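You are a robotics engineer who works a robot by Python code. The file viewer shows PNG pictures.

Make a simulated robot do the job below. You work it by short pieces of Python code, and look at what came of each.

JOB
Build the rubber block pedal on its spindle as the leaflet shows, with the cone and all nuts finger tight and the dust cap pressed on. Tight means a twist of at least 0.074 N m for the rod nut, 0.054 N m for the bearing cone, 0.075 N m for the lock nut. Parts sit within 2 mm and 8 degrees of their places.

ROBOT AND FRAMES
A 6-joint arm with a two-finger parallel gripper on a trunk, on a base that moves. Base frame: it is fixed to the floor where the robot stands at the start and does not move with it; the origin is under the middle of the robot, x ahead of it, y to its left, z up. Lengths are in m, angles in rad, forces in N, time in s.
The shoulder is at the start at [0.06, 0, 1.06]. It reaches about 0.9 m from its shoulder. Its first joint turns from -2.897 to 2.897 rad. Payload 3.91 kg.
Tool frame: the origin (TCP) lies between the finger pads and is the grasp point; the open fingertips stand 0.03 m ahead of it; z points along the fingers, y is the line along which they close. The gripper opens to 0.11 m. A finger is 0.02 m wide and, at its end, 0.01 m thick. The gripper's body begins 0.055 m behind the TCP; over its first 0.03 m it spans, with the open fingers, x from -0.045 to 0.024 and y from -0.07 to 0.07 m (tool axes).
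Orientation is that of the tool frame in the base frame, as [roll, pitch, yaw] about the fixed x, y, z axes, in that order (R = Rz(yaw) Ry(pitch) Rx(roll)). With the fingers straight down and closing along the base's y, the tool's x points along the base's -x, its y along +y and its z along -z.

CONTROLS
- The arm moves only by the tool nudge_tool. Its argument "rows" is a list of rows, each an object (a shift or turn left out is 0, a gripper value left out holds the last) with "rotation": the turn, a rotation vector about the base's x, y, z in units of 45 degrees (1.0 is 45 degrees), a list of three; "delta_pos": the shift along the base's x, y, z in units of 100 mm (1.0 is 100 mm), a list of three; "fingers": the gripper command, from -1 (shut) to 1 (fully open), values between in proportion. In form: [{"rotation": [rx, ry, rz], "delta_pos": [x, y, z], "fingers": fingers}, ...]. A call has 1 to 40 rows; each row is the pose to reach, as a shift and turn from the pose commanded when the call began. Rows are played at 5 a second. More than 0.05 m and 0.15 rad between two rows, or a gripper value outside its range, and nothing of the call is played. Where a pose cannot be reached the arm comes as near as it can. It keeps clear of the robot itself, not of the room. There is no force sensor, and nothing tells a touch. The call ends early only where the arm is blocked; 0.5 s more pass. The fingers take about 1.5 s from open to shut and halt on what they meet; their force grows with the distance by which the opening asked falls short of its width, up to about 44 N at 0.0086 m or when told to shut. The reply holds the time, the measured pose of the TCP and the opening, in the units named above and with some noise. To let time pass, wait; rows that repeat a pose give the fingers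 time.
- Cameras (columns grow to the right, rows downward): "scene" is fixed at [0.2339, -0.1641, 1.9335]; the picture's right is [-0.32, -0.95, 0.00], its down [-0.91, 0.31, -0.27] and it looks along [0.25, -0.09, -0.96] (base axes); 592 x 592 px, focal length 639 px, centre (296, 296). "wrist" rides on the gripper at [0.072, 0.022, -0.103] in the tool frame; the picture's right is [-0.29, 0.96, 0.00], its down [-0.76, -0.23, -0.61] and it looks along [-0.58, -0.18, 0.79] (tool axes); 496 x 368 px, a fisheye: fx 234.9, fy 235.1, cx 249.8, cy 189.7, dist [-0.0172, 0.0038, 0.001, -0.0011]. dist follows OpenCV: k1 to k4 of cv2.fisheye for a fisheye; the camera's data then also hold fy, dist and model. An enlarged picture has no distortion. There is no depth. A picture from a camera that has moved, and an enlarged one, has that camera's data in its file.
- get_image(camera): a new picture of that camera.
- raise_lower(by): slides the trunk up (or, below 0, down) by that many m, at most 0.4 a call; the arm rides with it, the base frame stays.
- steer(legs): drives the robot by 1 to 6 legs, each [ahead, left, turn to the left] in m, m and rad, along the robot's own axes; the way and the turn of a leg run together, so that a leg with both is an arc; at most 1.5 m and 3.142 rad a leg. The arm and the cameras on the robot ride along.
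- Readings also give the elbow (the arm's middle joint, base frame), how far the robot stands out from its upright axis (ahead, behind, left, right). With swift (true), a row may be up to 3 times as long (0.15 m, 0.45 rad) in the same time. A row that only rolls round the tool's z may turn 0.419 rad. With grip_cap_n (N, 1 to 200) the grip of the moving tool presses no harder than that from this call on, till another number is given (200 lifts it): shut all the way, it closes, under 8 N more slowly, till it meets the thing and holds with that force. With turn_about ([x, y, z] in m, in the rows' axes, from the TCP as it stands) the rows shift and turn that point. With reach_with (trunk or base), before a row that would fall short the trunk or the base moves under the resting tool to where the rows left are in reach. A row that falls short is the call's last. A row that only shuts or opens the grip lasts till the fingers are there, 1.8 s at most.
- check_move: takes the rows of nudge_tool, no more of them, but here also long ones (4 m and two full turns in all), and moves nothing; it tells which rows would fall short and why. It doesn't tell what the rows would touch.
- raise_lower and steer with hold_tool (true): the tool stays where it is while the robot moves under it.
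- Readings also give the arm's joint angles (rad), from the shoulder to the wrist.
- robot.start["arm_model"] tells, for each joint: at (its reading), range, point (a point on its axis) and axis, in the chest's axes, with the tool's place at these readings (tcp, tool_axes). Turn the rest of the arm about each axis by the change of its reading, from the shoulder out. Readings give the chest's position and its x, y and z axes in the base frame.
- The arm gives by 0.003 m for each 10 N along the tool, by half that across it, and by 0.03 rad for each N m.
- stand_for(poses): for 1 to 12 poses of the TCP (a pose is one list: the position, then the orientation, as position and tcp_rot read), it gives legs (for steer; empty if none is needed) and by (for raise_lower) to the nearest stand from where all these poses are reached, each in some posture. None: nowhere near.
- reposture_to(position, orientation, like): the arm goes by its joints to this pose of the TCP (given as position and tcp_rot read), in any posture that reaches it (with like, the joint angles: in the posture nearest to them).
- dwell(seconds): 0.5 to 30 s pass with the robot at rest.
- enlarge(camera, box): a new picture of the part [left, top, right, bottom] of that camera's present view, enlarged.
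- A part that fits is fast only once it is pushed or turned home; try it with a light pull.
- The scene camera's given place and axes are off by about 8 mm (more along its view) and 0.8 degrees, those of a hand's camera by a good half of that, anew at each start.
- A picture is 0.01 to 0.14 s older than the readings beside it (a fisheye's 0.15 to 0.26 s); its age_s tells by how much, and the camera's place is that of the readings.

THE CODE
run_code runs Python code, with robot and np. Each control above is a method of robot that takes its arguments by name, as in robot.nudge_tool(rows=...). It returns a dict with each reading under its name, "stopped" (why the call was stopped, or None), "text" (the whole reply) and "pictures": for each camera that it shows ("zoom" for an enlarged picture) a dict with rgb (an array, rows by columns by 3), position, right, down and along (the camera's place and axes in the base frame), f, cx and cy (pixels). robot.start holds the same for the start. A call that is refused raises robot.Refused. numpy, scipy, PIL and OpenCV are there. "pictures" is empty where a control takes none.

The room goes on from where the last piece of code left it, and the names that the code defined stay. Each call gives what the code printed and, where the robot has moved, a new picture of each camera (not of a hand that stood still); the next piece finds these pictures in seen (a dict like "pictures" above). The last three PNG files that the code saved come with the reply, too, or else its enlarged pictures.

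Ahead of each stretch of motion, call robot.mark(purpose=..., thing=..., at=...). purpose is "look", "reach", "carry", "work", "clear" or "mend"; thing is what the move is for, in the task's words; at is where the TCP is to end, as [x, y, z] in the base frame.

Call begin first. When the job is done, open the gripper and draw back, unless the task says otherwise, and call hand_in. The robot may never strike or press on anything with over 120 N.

Request:
begin()

```text
The code runs in /workdir/runs/start0.
clock: 0.0
position: [0.1311, -0.4514, 1.2]
tcp_rot: [3.14, 0.0, 3.14]
width: 0.11
joint angles: [1.414, 0.415, 0.0, 1.07, 0.0, 1.656, -1.414]
elbow: [0.0812, -0.1173, 1.403]
trunk travel left (down, up): [-0.5, 0.09]
robot x, y, heading: [0.0003, 0.0009, -0.002]
stands out: [0.296, 0.296, 0.296, 0.522]
chest position: [-0.0006, 0.0001, 1.0596]
chest axes: [[1.0, 0.0, 0.0001], [0.0, 1.0, 0.0005], [-0.0001, -0.0005, 1.0]]
at 0 s; pictures: scene, wrist
```

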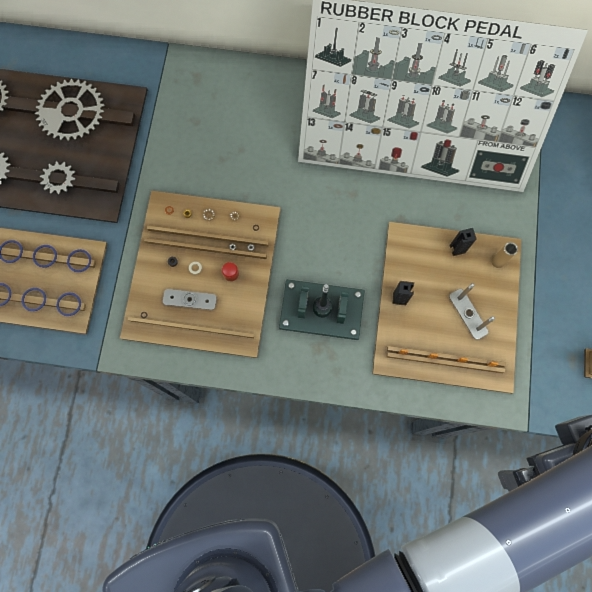

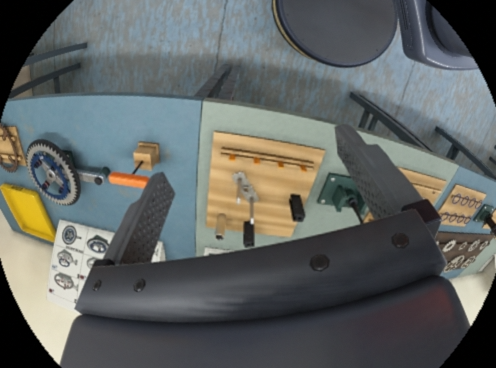

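```python
from PIL import Image
import json
print(robot.start.keys())
print({k:v for k,v in robot.start.items() if k not in ('pictures','text')})
for c,p in robot.start['pictures'].items():
    print(c,{k:v for k,v in p.items() if k!='rgb'})
r=robot.enlarge(camera='scene',box=[295,0,592,200])
print(r['text'])
p=r['pictures']['zoom'];print(p['rgb'].shape,{k:v for k,v in p.items() if k!='rgb'})
```

```text
dict_keys(['stopped', 'text', 'clock', 'position', 'tcp_rot', 'width', 'joint angles', 'elbow', 'trunk travel left (down, up)', 'robot x, y, heading', 'stands out', 'chest position', 'chest axes', 'pictures', 'arm_model'])
{'stopped': None, 'clock': 0.0, 'position': [0.1311, -0.4514, 1.2], 'tcp_rot': [3.14, 0.0, 3.14], 'width': 0.11, 'joint angles': [1.414, 0.415, 0.0, 1.07, 0.0, 1.656, -1.414], 'elbow': [0.0812, -0.1173, 1.403], 'trunk travel left (down, up)': [-0.5, 0.09], 'robot x, y, heading': [0.0003, 0.0009, -0.002], 'stands out': [0.296, 0.296, 0.296, 0.522], 'chest position': [-0.0006, 0.0001, 1.0596], 'chest axes': [[1.0, 0.0, 0.0001], [0.0, 1.0, 0.0005], [-0.0001, -0.0005, 1.0]], 'arm_model': {'at': [1.41337, 0.41486, 0.0, 1.07024, 0.0, 1.65649, -1.41319], 'range': [[-2.86234, 2.86234], [-1.46608, 2.05949], [0.0, 0.0], [0.03491, 2.6529], [-2.86234, 2.86234], [-2.00713, 2.00713], [-3.00197, 3.00197]], 'point': [[0.0601, 0.0005, -0.1655], [0.0601, 0.0005, 0.0002], [0.0671, -0.0429, 0.1001], [0.0789, -0.1171, 0.3454], [0.0961, -0.2254, 0.3248], [0.1318, -0.4502, 0.3445], [0.1318, -0.4503, 0.2745]], 'axis': [[-0.0001, -0.0005, -1.0], [0.9876, 0.1568, -0.0002], [0.0, 0.0, 0.0], [0.9876, 0.1568, -0.0002], [0.1563, -0.9839, 0.0862], [0.9876, 0.1568, -0.0003], [-0.0002, -0.0006, -1.0]], 'slides': [False, False, False, False, False, False, False], 'tcp': [0.1318, -0.4503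, 0.1395], 'tool_axes': [[-1.0, 0.0, 0.0002], [0.0, 1.0, -0.0006], [-0.0002, -0.0006, -1.0]]}}
scene {'position': array([ 0.2339, -0.1641,  1.9335]), 'right': array([-0.3208, -0.9471,  0.    ]), 'down': array([-0.9127,  0.3092, -0.2671]), 'along': array([ 0.2529, -0.0857, -0.9637]), 'f': 639.4, 'cx': 296.0, 'cy': 296.0, 'age_s': 0.13}
wrist {'position': array([ 0.0584, -0.4291,  1.3007]), 'right': array([2.905e-01, 9.569e-01, 3.000e-04]), 'down': array([ 0.7592, -0.2307,  0.6085]), 'along': array([ 0.5824, -0.1765, -0.7936]), 'f': 234.9, 'cx': 249.8, 'cy': 189.7, 'fy': 235.1, 'dist': array([-0.0172,  0.0038,  0.001 , -0.0011]), 'model': 'fisheye', 'age_s': 0.197}
1.99 times; it has an f, cx and cy of its own
(592, 592, 3) {'position': array([ 0.2339, -0.1641,  1.9335]), 'right': array([-0.3208, -0.9471,  0.    ]), 'down': array([-0.9127,  0.3092, -0.2671]), 'along': array([ 0.2529, -0.0857, -0.9637]), 'f': 1274.4, 'cx': 2.0, 'cy': 590.0, 'age_s': 0.13}
at 0 s; pictures: 002_zoom.png
```

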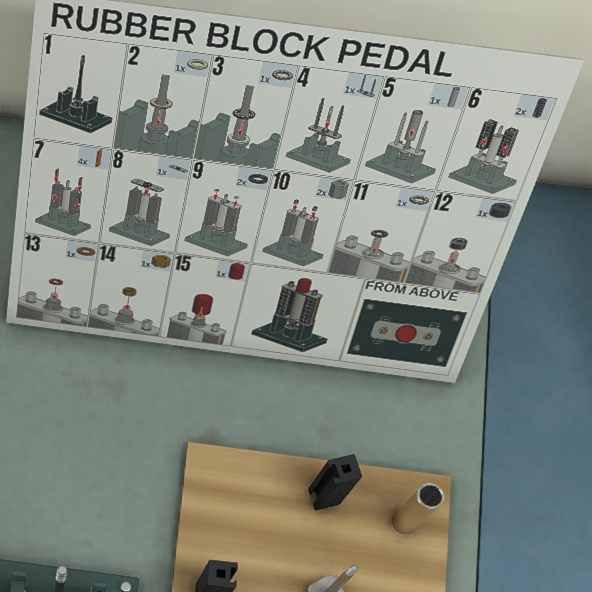

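```python
def zoom(cam,box,name=None):
    r=robot.enlarge(camera=cam,box=[int(b) for b in box])
    p=r['pictures']['zoom']
    if name: Image.fromarray(p['rgb']).save(name)
    return p
a=zoom('scene',[310,10,410,110],'a.png')
b=zoom('scene',[395,15,495,115],'b.png')
c=zoom('scene',[475,25,575,125],'c.png')
```

```text
at 0 s; pictures: a.png, b.png, c.png
```

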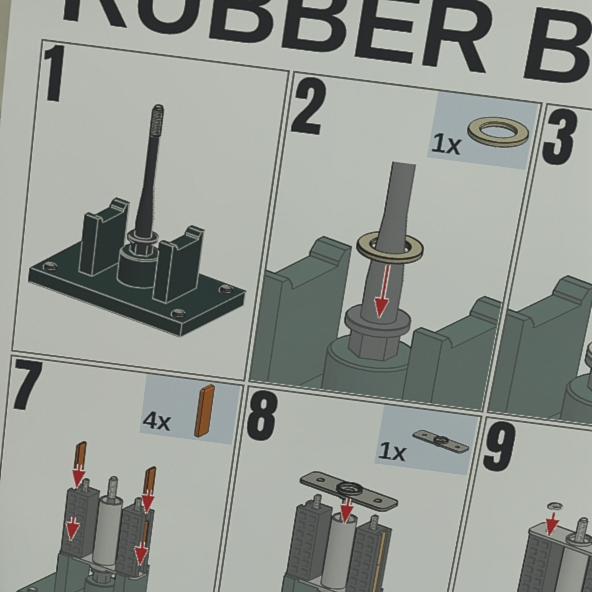

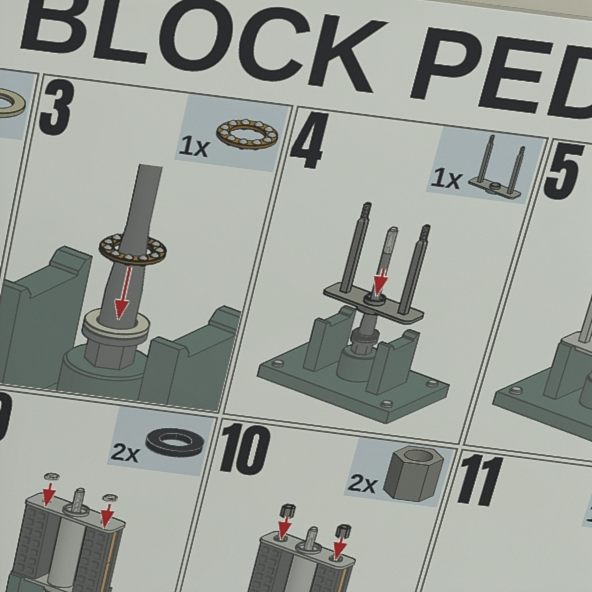

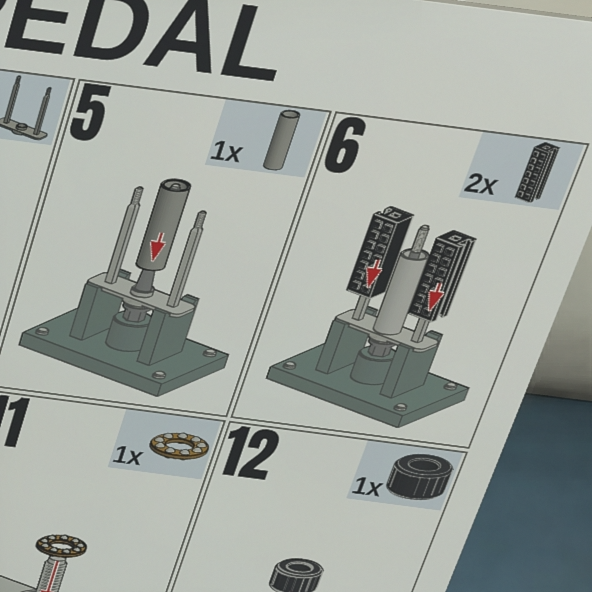

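```python
a=zoom('scene',[297,75,397,175],'a.png')
b=zoom('scene',[375,85,475,185],'b.png')
c=zoom('scene',[455,92,555,192],'c.png')
```

```text
at 0 s; pictures: a.png, b.png, c.png
```

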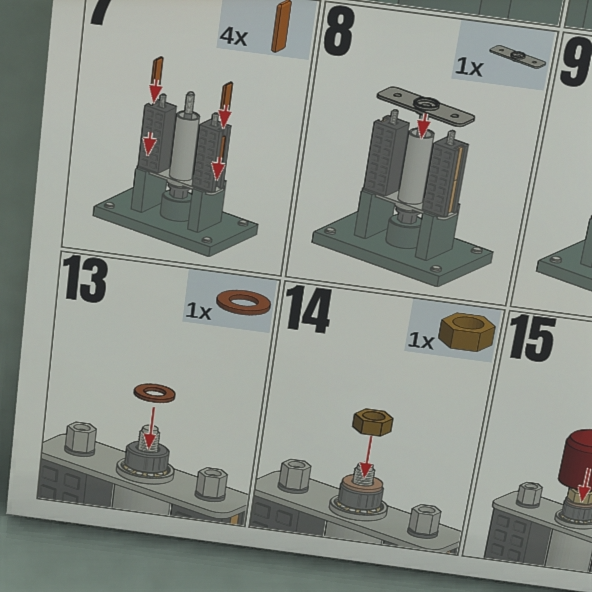

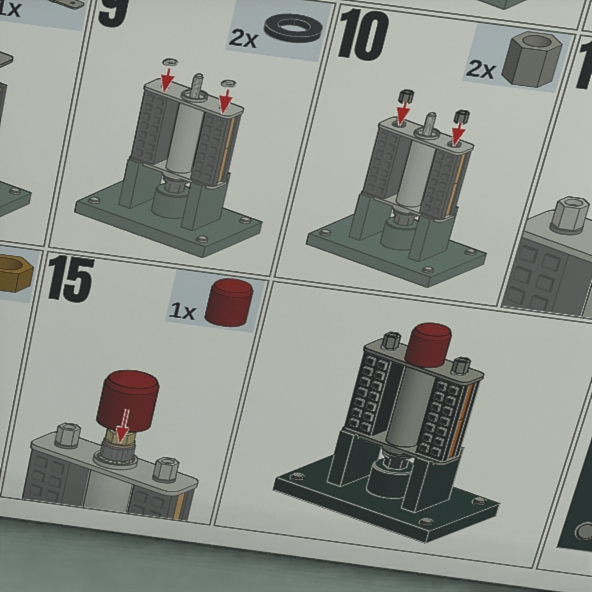

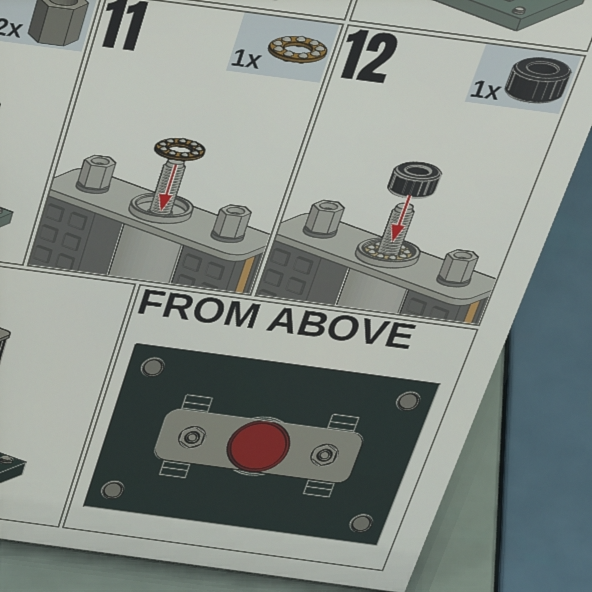

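```python
a=zoom('scene',[115,185,290,360],'a.png')
b=zoom('scene',[272,258,372,358],'b.png')
c=zoom('scene',[365,215,540,400],'c.png')
```

```text
at 0 s; pictures: a.png, b.png, c.png
```

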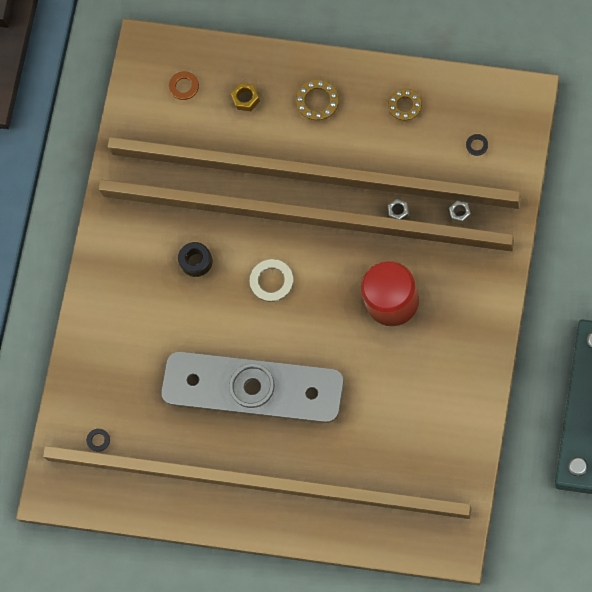

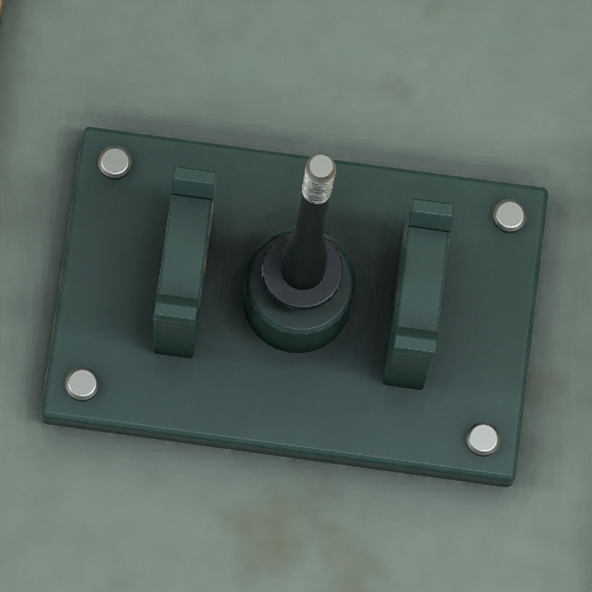

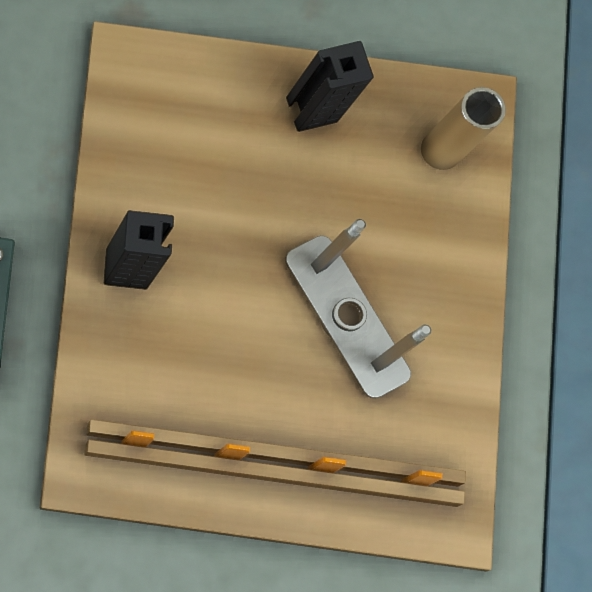

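```python
Z={}
Z['L1']=zoom('scene',[150,190,250,290],'a.png')
Z['L2']=zoom('scene',[190,190,290,290],'b.png')
Z['L3']=zoom('scene',[125,245,225,345],'c.png')
```

```text
at 0 s; pictures: a.png, b.png, c.png
```

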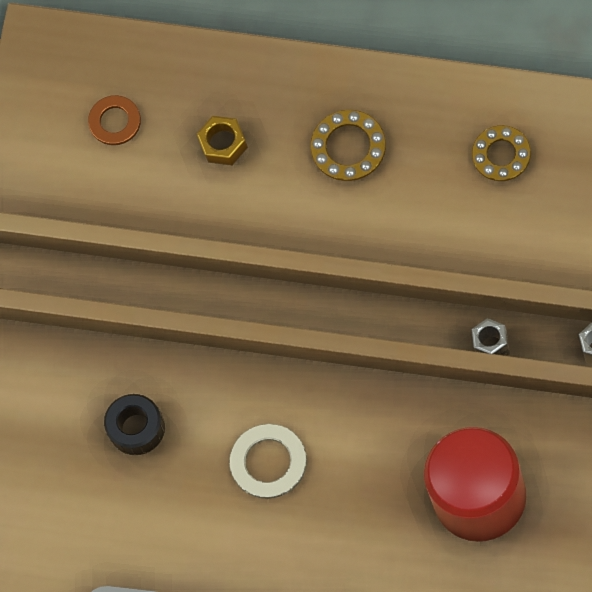

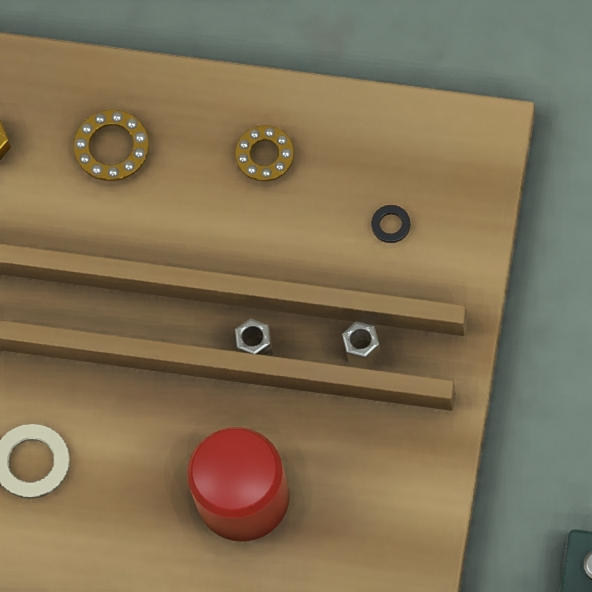

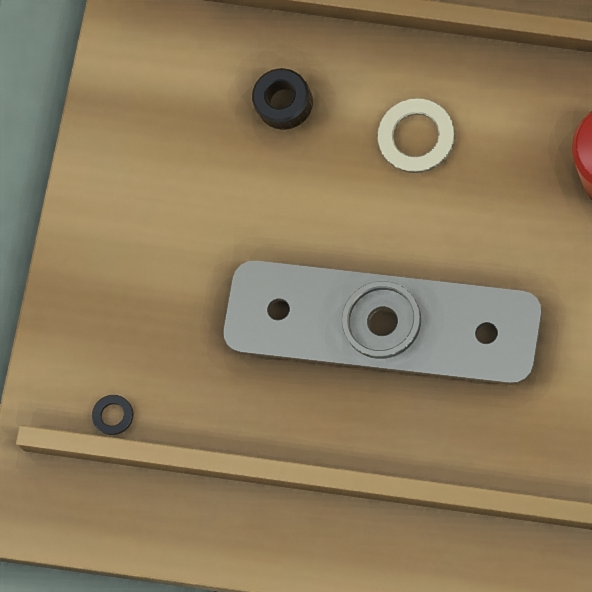

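```python
Z['R1']=zoom('scene',[435,215,535,315],'a.png')
Z['R2']=zoom('scene',[380,270,480,370],'b.png')
Z['R3']=zoom('scene',[425,275,525,375],'c.png')
```

```text
at 0 s; pictures: a.png, b.png, c.png
```

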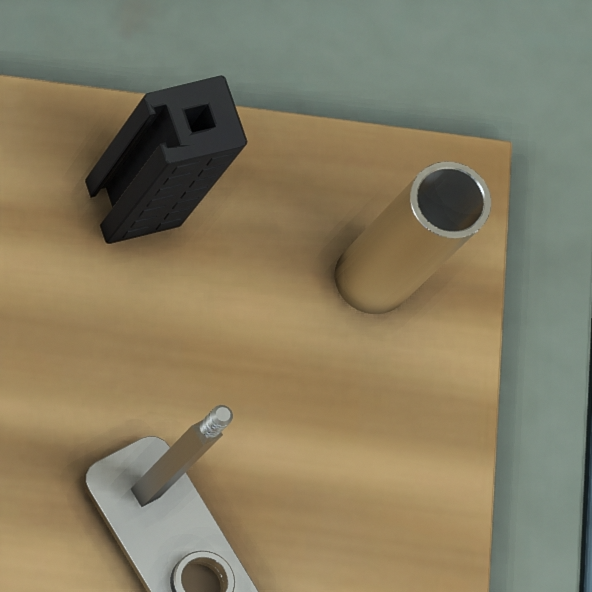

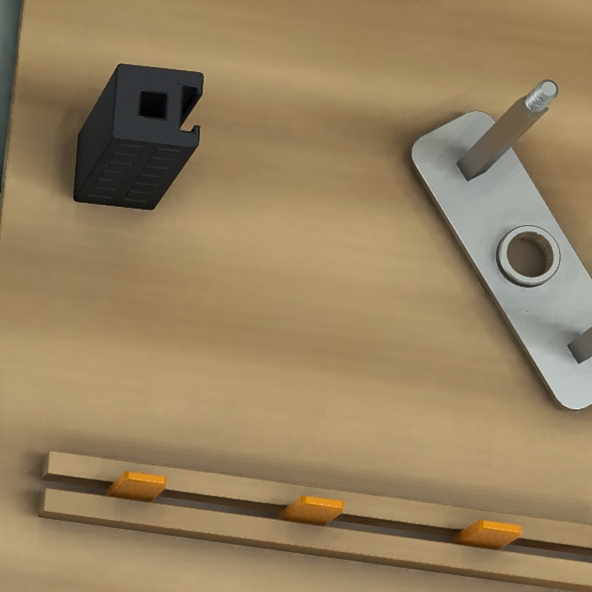

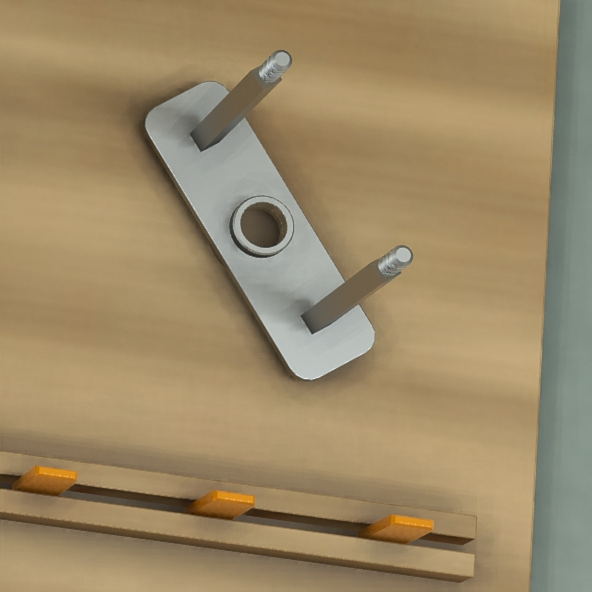

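```python
Z['W1']=zoom('wrist',[195,120,335,260],'a.png')
Z['W2']=zoom('wrist',[300,155,390,245],'b.png')
Z['W3']=zoom('wrist',[205,165,290,250],'c.png')
for k in ['W1','W2','W3']:
    print({kk:v for kk,v in Z[k].items() if kk!='rgb'},Z[k]['rgb'].shape)
```

```text
{'position': array([ 0.0584, -0.4291,  1.3007]), 'right': array([2.905e-01, 9.569e-01, 3.000e-04]), 'down': array([ 0.7592, -0.2307,  0.6085]), 'along': array([ 0.5824, -0.1765, -0.7936]), 'f': 767.6, 'cx': 191.0, 'cy': 246.7, 'age_s': 0.197} (496, 496, 3)
{'position': array([ 0.0584, -0.4291,  1.3007]), 'right': array([2.905e-01, 9.569e-01, 3.000e-04]), 'down': array([ 0.7592, -0.2307,  0.6085]), 'along': array([ 0.5824, -0.1765, -0.7936]), 'f': 1025.5, 'cx': -223.0, 'cy': 193.7, 'age_s': 0.197} (496, 496, 3)
{'position': array([ 0.0584, -0.4291,  1.3007]), 'right': array([2.905e-01, 9.569e-01, 3.000e-04]), 'down': array([ 0.7592, -0.2307,  0.6085]), 'along': array([ 0.5824, -0.1765, -0.7936]), 'f': 1321.6, 'cx': 261.6, 'cy': 142.3, 'age_s': 0.197} (496, 496, 3)
at 0 s; pictures: a.png, b.png, c.png
```

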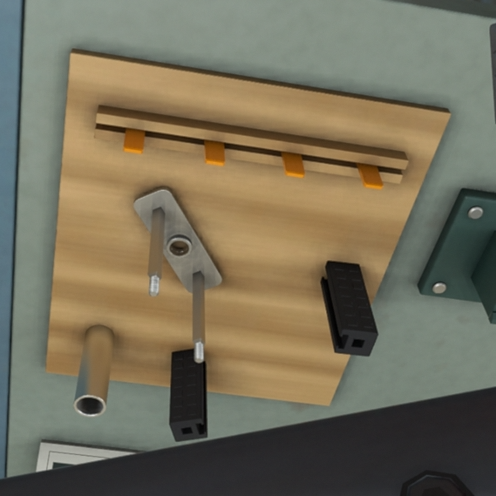

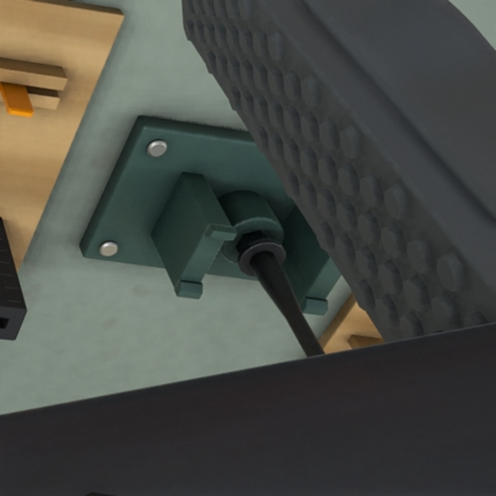

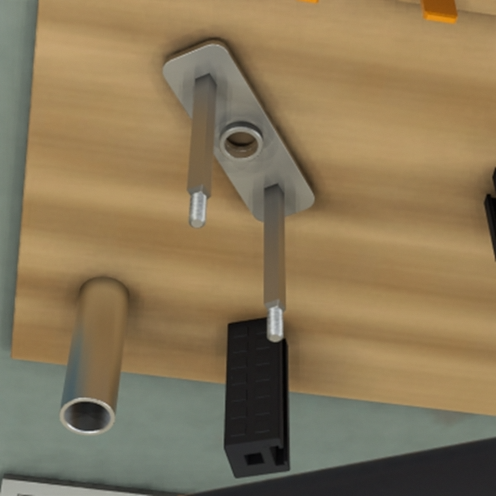

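```python
import cv2
from scipy.spatial.transform import Rotation as Rot
np.set_printoptions(precision=4,suppress=True,linewidth=160)
def ray(p,u,v):
    if p.get('model')=='fisheye':
        K=np.array([[p['f'],0,p['cx']],[0,p['fy'],p['cy']],[0,0,1.]])
        x,y=cv2.fisheye.undistortPoints(np.array([[[u,v]]],float),K,np.array(p['dist'],float))[0,0]
    else:
        x=(u-p['cx'])/p['f'];y=(v-p['cy'])/p['f']
    d=p['along']+x*p['right']+y*p['down']
    return np.array(p['position']),d/np.linalg.norm(d)
def tri(rays):
    A=np.zeros((3,3));b=np.zeros(3)
    for o,d in rays:
        M=np.eye(3)-np.outer(d,d);A+=M;b+=M@o
    X=np.linalg.solve(A,b)
    return X,[float(np.round(np.linalg.norm(np.cross(X-o,d))*1000,2)) for o,d in rays]
def onz(p,u,v,z):
    o,d=ray(p,u,v);return o+d*(z-o[2])/d[2]
def proj(p,X):
    X=np.asarray(X,float)-p['position']
    x=X@p['right'];y=X@p['down'];z=X@p['along']
    if p.get('model')=='fisheye':
        r=np.hypot(x,y);th=np.arctan2(r,z);k=p['dist']
        td=th*(1+k[0]*th**2+k[1]*th**4+k[2]*th**6+k[3]*th**8)
        return np.stack([p['cx']+p['f']*td*x/r,p['cy']+p['fy']*td*y/r],-1)
    return np.stack([p['cx']+p['f']*x/z,p['cy']+p['f']*y/z],-1)
Z['F']=zoom('scene',[272,258,372,358])
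Z['RT']=zoom('scene',[365,215,540,400])
pairs={'rodtipFar':(('R3',282,59),('W3',275,337)),'rodtipNear':(('R3',403,254),('W3',198,222)),
'boss':(('R3',262,224),('W3',241,141)),'tube':(('R1',450,199),('W3',88,416)),'blockFar':(('R1',200,118),('W3',254,458)),
'trayFR':(('R1',511,143),('W3',13,357)),'trayNR':(('RT',491,569),('W1',72,52)),'trayNL':(('RT',41,507),('W1',450,112)),'trayFL':(('RT',94,22),('W1',331,405)),
'blockNear':(('R2',153,105),('W1',357,343)),'boltNR':(('F',483,438),('W2',156,149)),'boltFR':(('F',509,215),('W2',108,249)),
'refl1':(('R2',147,476),('W1',374,186)),'refl4':(('R3',413,520),('W1',132,150)),'flange':(('F',302,269),('W2',262,259))}
for k,(a,b) in pairs.items():
    print(k,*tri([ray(Z[a[0]],a[1],a[2]),ray(Z[b[0]],b[1],b[2])]))
```

```text
rodtipFar [ 0.4218 -0.5329  0.9334] [0.95, 0.95]
rodtipNear [ 0.361  -0.5447  0.9274] [0.97, 0.97]
boss [ 0.3938 -0.5405  0.8393] [0.31, 0.31]
tube [ 0.4636 -0.6285  0.9142] [2.87, 2.87]
blockFar [ 0.5086 -0.5678  0.9172] [1.49, 1.49]
trayFR [ 0.4914 -0.6883  0.8378] [2.89, 2.89]
trayNR [ 0.24  -0.57   0.802] [0.81, 0.81]
trayNL [ 0.3445 -0.3375  0.837 ] [6.12, 6.12]
trayFL [ 0.5962 -0.4645  0.8481] [1.97, 1.97]
blockNear [ 0.4551 -0.4297  0.9174] [1.54, 1.54]
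boltNR [ 0.4224 -0.33    0.8503] [4.75, 4.75]
boltFR [ 0.4841 -0.3612  0.8516] [3.52, 3.52]
refl1 [ 0.3614 -0.3972  0.8734] [4.32, 4.32]
refl4 [ 0.2967 -0.5426  0.8541] [0.09, 0.09]
flange [ 0.4775 -0.2914  0.8924] [4.87, 4.87]
at 0 s; pictures: 021_zoom.png, 022_zoom.png
```

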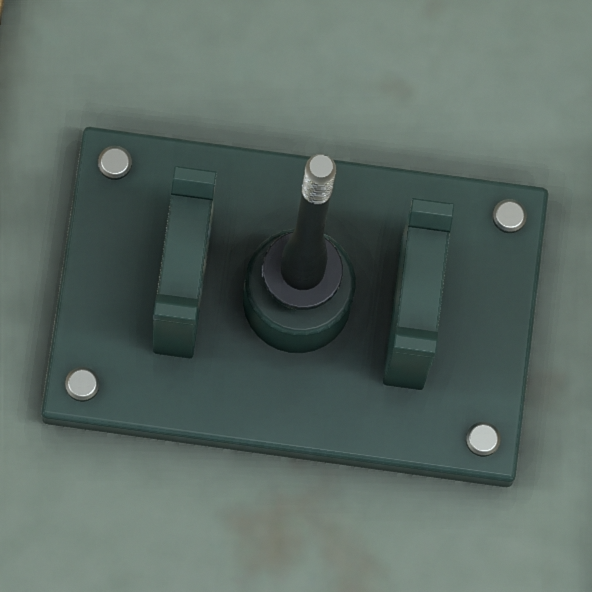

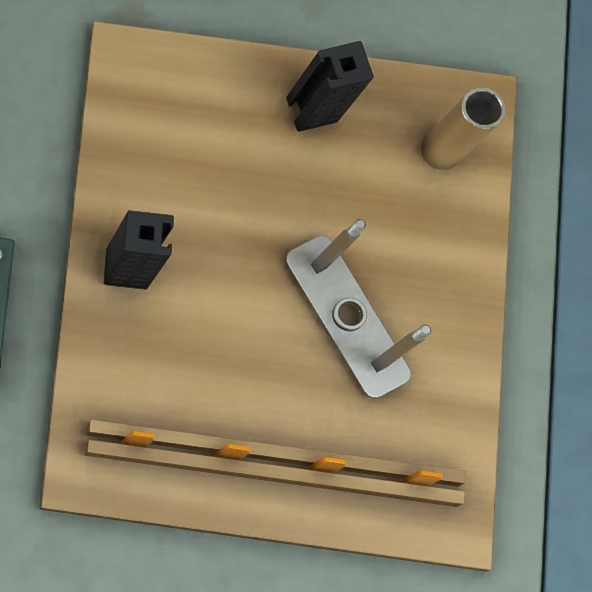

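```python
for i in range(6):
    r=robot.get_image(camera='wrist');p=r['pictures']['wrist']
    print(p['position'],p['right'],p['along'],p['age_s'])
print(r.keys(), r['text'])
a=zoom('wrist',[60,160,200,300],'a.png')
b=zoom('wrist',[315,110,455,250],'b.png')
c=zoom('scene',[470,400,592,522],'c.png')
```

```text
[ 0.0584 -0.4291  1.3007] [0.2905 0.9569 0.0003] [ 0.5824 -0.1765 -0.7936] 0.197
[ 0.0584 -0.4291  1.3007] [0.2905 0.9569 0.0003] [ 0.5824 -0.1765 -0.7936] 0.197
[ 0.0584 -0.4291  1.3007] [0.2905 0.9569 0.0003] [ 0.5824 -0.1765 -0.7936] 0.197
[ 0.0584 -0.4291  1.3007] [0.2905 0.9569 0.0003] [ 0.5824 -0.1765 -0.7936] 0.197
[ 0.0584 -0.4291  1.3007] [0.2905 0.9569 0.0003] [ 0.5824 -0.1765 -0.7936] 0.197
[ 0.0584 -0.4291  1.3007] [0.2905 0.9569 0.0003] [ 0.5824 -0.1765 -0.7936] 0.197
dict_keys(['stopped', 'text', 'taken', 'pictures']) taken
at 0 s; pictures: a.png, b.png, c.png
```

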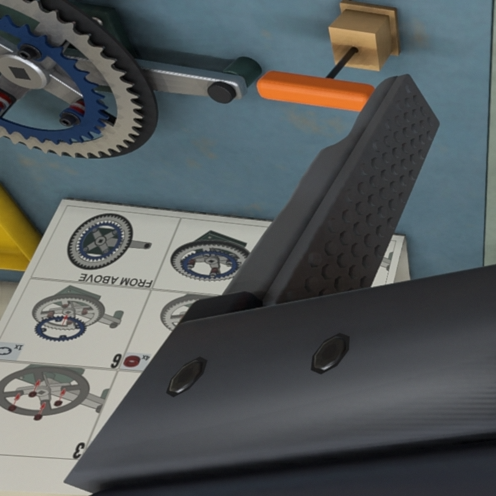

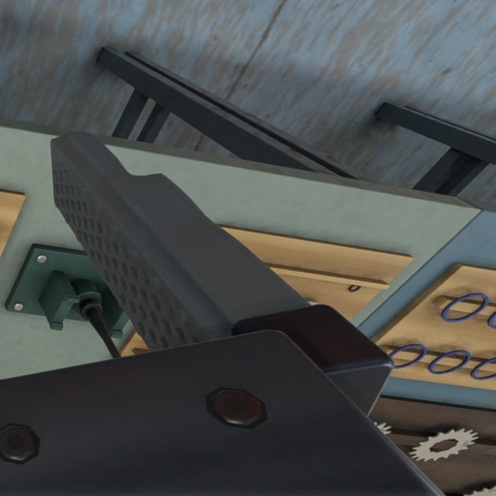

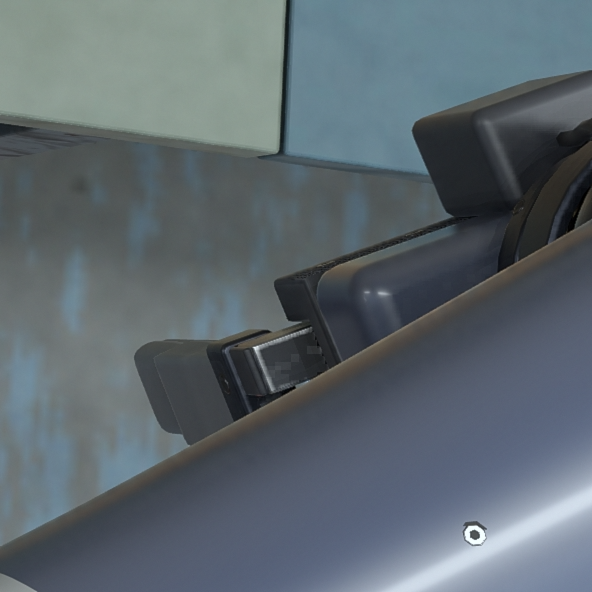

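```python
zt=0.838
L={'felt':('L1',268,460),'cageL':('L1',348,144),'cageS':('L1',502,152),'copper':('L1',114,120),'lock':('L1',222,137),'cone':('L1',133,420),'cap':('L1',479,497),
'nutA':('L2',253,336),'nutB':('L2',361,339),'swA':('L2',391,223),'swB':('L3',113,414),'plate':('L3',382,320),'hL':('L3',278,309),'hR':('L3',486,333)}
for k,(z,u,v) in L.items(): print(k,onz(Z[z],u,v,zt))
B=[onz(Z['F'],u,v,0.85) for u,v in [(115,161),(509,215),(483,438),(81,384)]]
print(np.array(B)); d=B[0]-B[1]; print('fixture yaw',np.degrees(np.arctan2(d[1],d[0]))-90,np.linalg.norm(d),np.linalg.norm(B[1]-B[2]))
C=np.mean(B,0);print(C)
o,dd=ray(Z['F'],320,166);t=((C-o)[:2]@dd[:2])/(dd[:2]@dd[:2]);print('tip',o+t*dd)
o,dd=ray(Z['F'],302,269);t=((C-o)[:2]@dd[:2])/(dd[:2]@dd[:2]);print('flange',o+t*dd)
R0=np.diag([-1.,1,-1]);P0=np.array([0.1311,-0.4514,1.2])
def ony(p,u,v,y):
    o,d=ray(p,u,v);o=R0.T@(o-P0);d=R0.T@d;return o+d*(y-o[1])/d[1]
for uv in [(410,75),(440,122),(270,304),(365,288)]: print('L',ony(a,*uv,-0.055))
for uv in [(52,141),(53,200),(190,343),(147,350)]: print('R',ony(b,*uv,0.055))
Rt=Rot.from_euler('xyz',[3.14,0,3.14]).as_matrix()
p=robot.start['pictures']['wrist']
print(R0.T@(p['position']-P0),R0.T@p['right'],R0.T@p['down'],R0.T@p['along'])
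def rpy(psi): return [float(x) for x in Rot.from_matrix(Rot.from_rotvec([0,0,psi]).as_matrix()@R0).as_euler('xyz')]
poses=[[0.55,-0.06,0.868]+rpy(-0.45),[0.66,-0.05,0.868]+rpy(-0.45),[0.477,-0.29,1.1]+rpy(-0.45),[0.477,-0.29,1.1]+rpy(1.1),[0.46,-0.63,0.9]+rpy(1.1),[0.3,-0.54,0.88]+rpy(1.1),[0.477,-0.29,1.0]+rpy(-3.4)]
print(robot.stand_for(poses=poses)['text'])
```

```text
felt [ 0.6296 -0.1068  0.838 ]
cageL [ 0.7209 -0.1594  0.838 ]
cageS [ 0.703 -0.204  0.838]
copper [ 0.752  -0.0926  0.838 ]
lock [ 0.7358 -0.1229  0.838 ]
cone [ 0.6551 -0.0714  0.838 ]
cap [ 0.5978 -0.164   0.838 ]
nutA [ 0.6462 -0.1825  0.838 ]
nutB [ 0.6346 -0.2136  0.838 ]
swA [ 0.6679 -0.2339  0.838 ]
swB [0.5745 0.0033 0.838 ]
plate [ 0.5767 -0.0807  0.838 ]
hL [ 0.59   -0.0521  0.838 ]
hR [ 0.5628 -0.1091  0.838 ]
[[ 0.5396 -0.2592  0.85  ]
 [ 0.4862 -0.3647  0.85  ]
 [ 0.425  -0.3341  0.85  ]
 [ 0.4781 -0.2279  0.85  ]]
fixture yaw -26.842196668038262 0.11833635995041063 0.06837350840884691
[ 0.4822 -0.2965  0.85  ]
tip [ 0.482  -0.297   0.9892]
flange [ 0.4822 -0.2966  0.8842]
L [ 0.0126 -0.055   0.0223]
L [-0.0055 -0.055   0.0223]
L [ 0.0147 -0.055  -0.0521]
L [-0.004  -0.055  -0.0372]
R [0.0135 0.055  0.0187]
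R [-0.0056  0.055   0.0216]
R [ 0.0076  0.055  -0.0475]
R [-0.0072  0.055  -0.0351]
[ 0.0727  0.0223 -0.1007] [-0.2905  0.9569 -0.0003] [-0.7592 -0.2307 -0.6085] [-0.5824 -0.1765  0.7936]
legs: [[0.075, -0.15, 0.0]]
by: 0.0
at 0 s; pictures: scene, wrist
```

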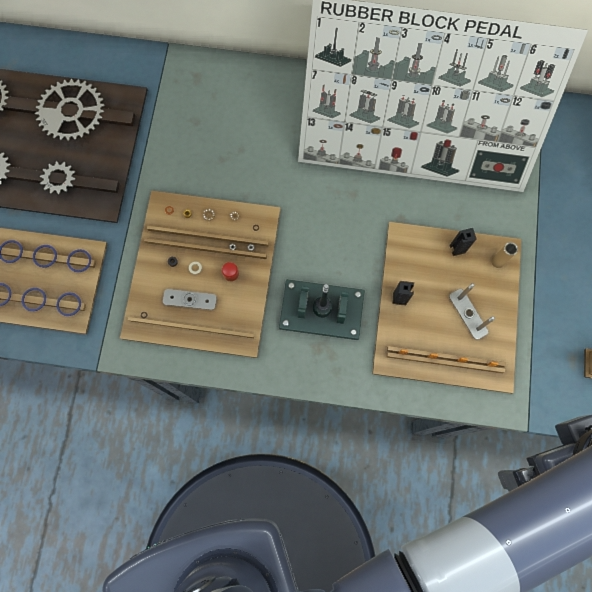

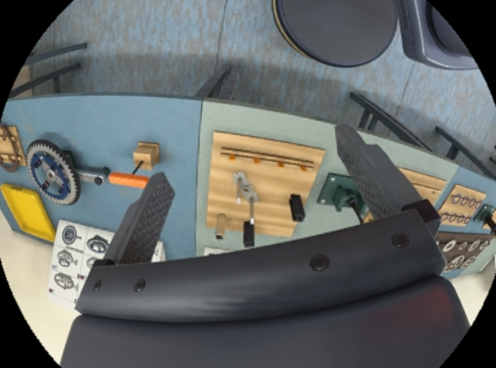

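```python
TH=np.radians(-26.84);U=np.array([np.cos(TH),np.sin(TH),0]);V=np.array([-np.sin(TH),np.cos(TH),0]);EZ=np.array([0,0,1.])
def uv(X): return np.array([X@U,X@V,X[2]])
S=robot.start['pictures']['scene']
for px in [(100,371),(528,431),(167,42)]: print('edge',uv(onz(S,*px,0.83)))
for px in [(200,402),(412,432),(165,398)]: print('foot',uv(onz(S,*px,0.02)))
for px in [(300,160),(525,190)]: print('leaflet',uv(onz(S,*px,0.83)))
for k,(z,u_,v_) in L.items(): print(k,uv(onz(Z[z],u_,v_,zt)))
poses=[[0.752,-0.093,0.868]+rpy(-0.45),[0.752,-0.093,0.97]+rpy(-0.45),[0.575,0.0,0.868]+rpy(-0.45),[0.477,-0.29,1.1]+rpy(-0.45),[0.477,-0.29,1.1]+rpy(1.1),[0.46,-0.63,0.9]+rpy(1.1),[0.46,-0.63,1.05]+rpy(1.1),[0.3,-0.54,0.88]+rpy(1.1),[0.477,-0.29,1.0]+rpy(-3.4)]
print(robot.stand_for(poses=poses)['text'])
a=zoom('scene',[100,340,460,592],'a.png')
```

```text
edge [0.4038 0.3198 0.83  ]
edge [ 0.4064 -0.4197  0.83  ]
edge [1.0739 0.3343 0.83  ]
foot [0.4441 0.2701 0.02  ]
foot [ 0.4461 -0.3611  0.02  ]
foot [0.441  0.3752 0.02  ]
leaflet [0.8524 0.0328 0.83  ]
leaflet [ 0.8507 -0.394   0.83  ]
felt [0.61  0.189 0.838]
cageL [0.7152 0.1833 0.838 ]
cageS [0.7193 0.1354 0.838 ]
copper [0.7128 0.257  0.838 ]
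lock [0.712  0.2225 0.838 ]
cone [0.6168 0.2321 0.838 ]
cap [0.6074 0.1235 0.838 ]
nutA [0.6589 0.1289 0.838 ]
nutB [0.6627 0.096  0.838 ]
swA [0.7016 0.0929 0.838 ]
swB [0.5111 0.2624 0.838 ]
plate [0.551  0.1884 0.838 ]
hL [0.5499 0.2199 0.838 ]
hR [0.5514 0.1568 0.838 ]
legs: [[0.15, -0.075, 0.0], [0.0, 0.0, -0.524]]
by: 0.0
at 0 s; pictures: scene, wrist, a.png
```

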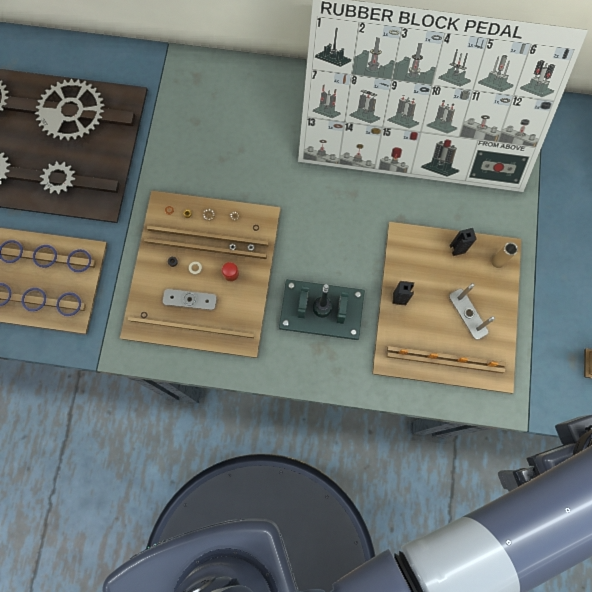

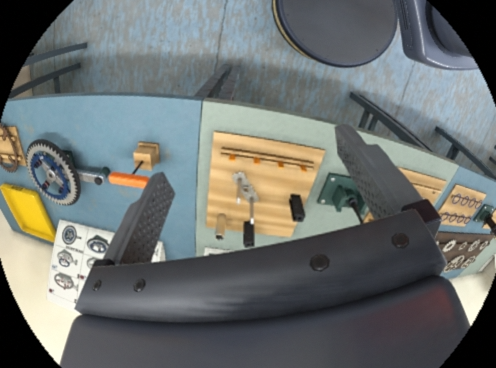

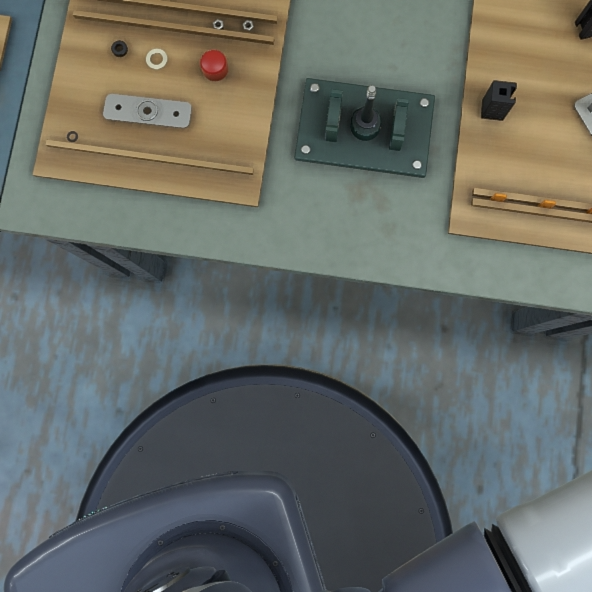

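```python
robot.mark(purpose='reach',thing='seal washer',at=[0.63,-0.107,0.868])
r=robot.steer(legs=[[0.082,-0.108,0.0]])
print(r['text'])
p=r['pictures'].get('wrist')
if p: print({k:v for k,v in p.items() if k!='rgb'})
LOG=[r]
```

```text
clock: 1.6
position: [0.2123, -0.5593, 1.199]
tcp_rot: [3.138, 0.0, 3.14]
width: 0.11
joint angles: [1.414, 0.415, 0.0, 1.07, 0.0, 1.656, -1.414]
elbow: [0.1619, -0.225, 1.4039]
trunk travel left (down, up): [-0.5, 0.09]
robot x, y, heading: [0.0832, -0.1066, -0.001]
stands out: [0.296, 0.296, 0.296, 0.522]
chest position: [0.081, -0.1089, 1.0595]
chest axes: [[1.0, 0.0, 0.0001], [0.0, 1.0, 0.0006], [-0.0001, -0.0006, 1.0]]
at 2 s; pictures: scene, wrist
```

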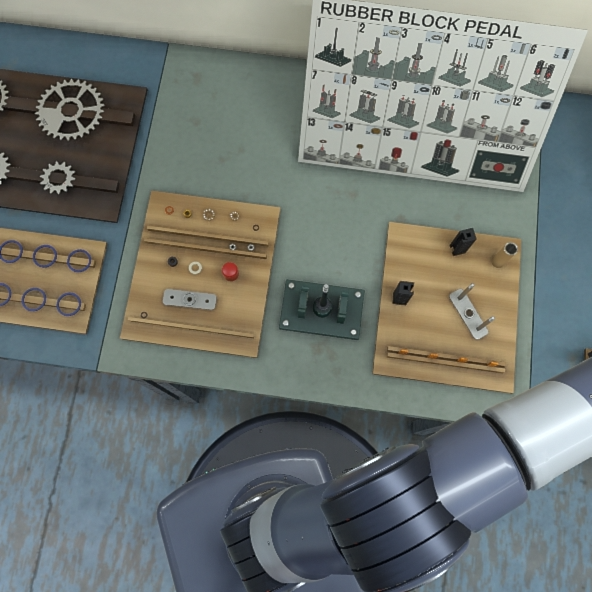

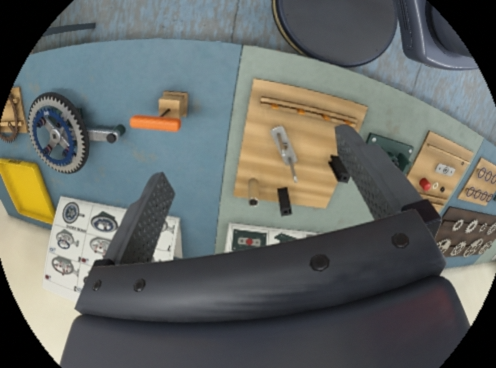

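```python
import pickle,os
class St: pass
st=St(); st.P=np.array([0.2123,-0.5593,1.199]); st.psi=0.0; st.w=0.11; st.tilt=np.zeros(3)
def W(u,v,z): return u*U+v*V+z*EZ
def Rz(a): return Rot.from_rotvec([0,0,a]).as_matrix()
def Rcmd(psi,tilt): return Rot.from_rotvec(tilt).as_matrix()@Rz(psi)@R0
def fing(w): return float(np.clip(w/0.055-1,-1,1))
def plan(vias,vmax=0.044,wmax=0.135,rad=0.04,ramp=3,slow_end=None):
    """vias: list of (P,psi,w); rounded corners, smooth ramps. returns list of (P,psi,w)"""
    pts=[np.r_[st.P,st.psi,st.w]]
    for v in vias:
        last=pts[-1]
        pts.append(np.r_[last[:3] if v[0] is None else v[0], last[3] if v[1] is None else v[1], last[4] if v[2] is None else v[2]])
    pts=np.array(pts)
    dense=[pts[0]]
    for i in range(1,len(pts)):
        if i<len(pts)-1:
            a,b,c=pts[i-1],pts[i],pts[i+1]
            la=np.linalg.norm((b-a)[:3]);lc=np.linalg.norm((c-b)[:3])
            rr=rad[i-1] if hasattr(rad,'__len__') else rad
            fa=min(rr/max(la,1e-9),0.5);fc=min(rr/max(lc,1e-9),0.5)
            p0=b+(a-b)*fa;p2=b+(c-b)*fc
            s=dense[-1].copy()
            for t in np.linspace(0,1,41)[1:]: dense.append(s+(p0-s)*t)
            for t in np.linspace(0,1,21)[1:]: dense.append((1-t)**2*p0+2*t*(1-t)*b+t*t*p2)
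        else:
            s=dense[-1].copy()
            for t in np.linspace(0,1,41)[1:]: dense.append(s+(pts[i]-s)*t)
    D=np.array(dense);dd=np.diff(D,axis=0)
    cost=np.maximum(np.maximum(np.linalg.norm(dd[:,:3],axis=1)/vmax,np.abs(dd[:,3])/wmax),np.abs(dd[:,4])/0.014)+1e-9
    s=np.r_[0,np.cumsum(cost)];T=s[-1]
    n=max(1,int(np.ceil(T)))
    while True:
        k=np.arange(n);sp=np.minimum(1,np.minimum((k+0.7)/ramp,(n-k-0.4)/ramp))
        if sp.sum()>=T: break
        n+=1
    ss=np.cumsum(sp)/sp.sum()*T
    out=np.stack([np.interp(ss,s,D[:,j]) for j in range(5)],1)
    return [(o[:3],o[3],o[4]) for o in out]
def mkrows(seq,tilt=None):
    Rc=Rcmd(st.psi,st.tilt);rows=[];n=len(seq)
    t1=st.tilt if tilt is None else np.array(tilt,float)
    for i,(P,psi,w) in enumerate(seq):
        ti=st.tilt+(t1-st.tilt)*(i+1)/n
        rv=Rot.from_matrix(Rcmd(psi,ti)@Rc.T).as_rotvec()
        rows.append({'rotation':[float(x) for x in rv/(np.pi/4)],'delta_pos':[float(x) for x in (P-st.P)/0.1],'fingers':fing(w)})
    return rows,t1
def play(seq,tilt=None,quiet=False,**kw):
    r=None
    while seq:
        part,seq=seq[:40],seq[40:]
        rows,t1=mkrows(part,tilt)
        r=robot.nudge_tool(rows=rows,**kw)
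        st.P=np.array(part[-1][0],float);st.psi=float(part[-1][1]);st.w=float(part[-1][2]);st.tilt=t1
        note(r,quiet)
        if r['stopped']:
            print('STOPPED',r['text']);break
    return r
def note(r,quiet=False):
    st.r=r
    Rm=Rot.from_euler('xyz',r['tcp_rot']).as_matrix()
    e=Rot.from_matrix(Rm@Rcmd(st.psi,st.tilt).T).as_rotvec()
    rec={k:v for k,v in r.items() if k!='pictures'};rec.update(cP=st.P.copy(),cpsi=st.psi,cw=st.w,ctilt=st.tilt.copy())
    if 'wrist' in r.get('pictures',{}): rec['cam']={k:v for k,v in r['pictures']['wrist'].items() if k!='rgb'}
    LOG.append(rec)
    if not quiet: print('t',r['clock'],'cmd uvz',uv(st.P),'psi-TH %.1f'%np.degrees(st.psi-TH),'err mm',np.round(uv(np.array(r['position'])-st.P)*1000,1),'rot mrad',np.round(uv(e)*1000,1),'w',r['width'],'q7',r['joint angles'][6],'trunk',r['trunk travel left (down, up)'][1])
def go(*vias,tilt=None,kw={},**k): return play(plan(list(vias),**k),tilt=tilt,**kw)
def check(*vias,**k):
    rows,_=mkrows(plan(list(vias),**k)[:40]);return robot.check_move(rows=rows)['text']
VIEWS={}
def mosaic(name,box=(100,20,420,270),size=84):
    base=robot.get_image(camera='wrist')['pictures']['wrist']
    zs=[]
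    nx=int(np.ceil((box[2]-box[0]-size)/(size-20)))+1;ny=int(np.ceil((box[3]-box[1]-size)/(size-20)))+1
    for y in np.linspace(box[1],box[3]-size,ny):
        for x in np.linspace(box[0],box[2]-size,nx):
            zs.append(zoom('wrist',[x,y,x+size,y+size]))
    VIEWS[name]=dict(base=base,z=zs,rec=LOG[-1])
    return VIEWS[name]
st.r=r;note(r)
mosaic('v1',box=(200,80,480,250))
v=[(W(0.50,-0.13,1.09),TH*0.6,0.06)]
print(check(*v))
robot.mark(purpose='reach',thing='seal washer',at=[0.63,-0.107,0.868])
r=go(*v)
print(r['text'])
p=r['pictures']['wrist'];print({k:v for k,v in p.items() if k!='rgb'})
mosaic('v2',box=(110,40,430,270))
Image.fromarray(zoom('wrist',[150,60,370,280])['rgb']).save('a.png')
```

```text
t 1.6 cmd uvz [ 0.442  -0.4032  1.199 ] psi-TH 26.8 err mm [0. 0. 0.] rot mrad [ 3.2  1.6 -1.6] w 0.11 q7 -1.414 trunk 0.09
every row is in reach
t 4.2 cmd uvz [ 0.5  -0.13  1.09] psi-TH 10.7 err mm [ 0.3  0.2 -0.9] rot mrad [-2.5 -0.5  1.5] w 0.0595 q7 -0.476 trunk 0.09
clock: 4.2
position: [0.3878, -0.3417, 1.0891]
tcp_rot: [-3.139, 0.0, 2.862]
width: 0.0595
joint angles: [0.759, 0.154, 0.0, 1.721, -0.003, 1.265, -0.476]
elbow: [0.1622, -0.1237, 1.4228]
joints allow a turn about the tool's z of: [3.491, -2.443]
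trunk travel left (down, up): [-0.5, 0.09]
robot x, y, heading: [0.0832, -0.1066, -0.001]
stands out: [0.36, 0.296, 0.296, 0.296]
chest position: [0.0823, -0.1092, 1.0598]
chest axes: [[1.0, 0.0, -0.0002], [0.0, 1.0, 0.0], [0.0002, 0.0, 1.0]]
Traceback (most recent call last):
  File "code13", line 88, in <module>
    p=r['pictures']['wrist'];print({k:v for k,v in p.items() if k!='rgb'})
      ~~~~~~~~~~~~~^^^^^^^^^
KeyError: 'wrist'
at 4 s; pictures: scene, wrist, 052_zoom.png, 053_zoom.png, 054_zoom.png
```

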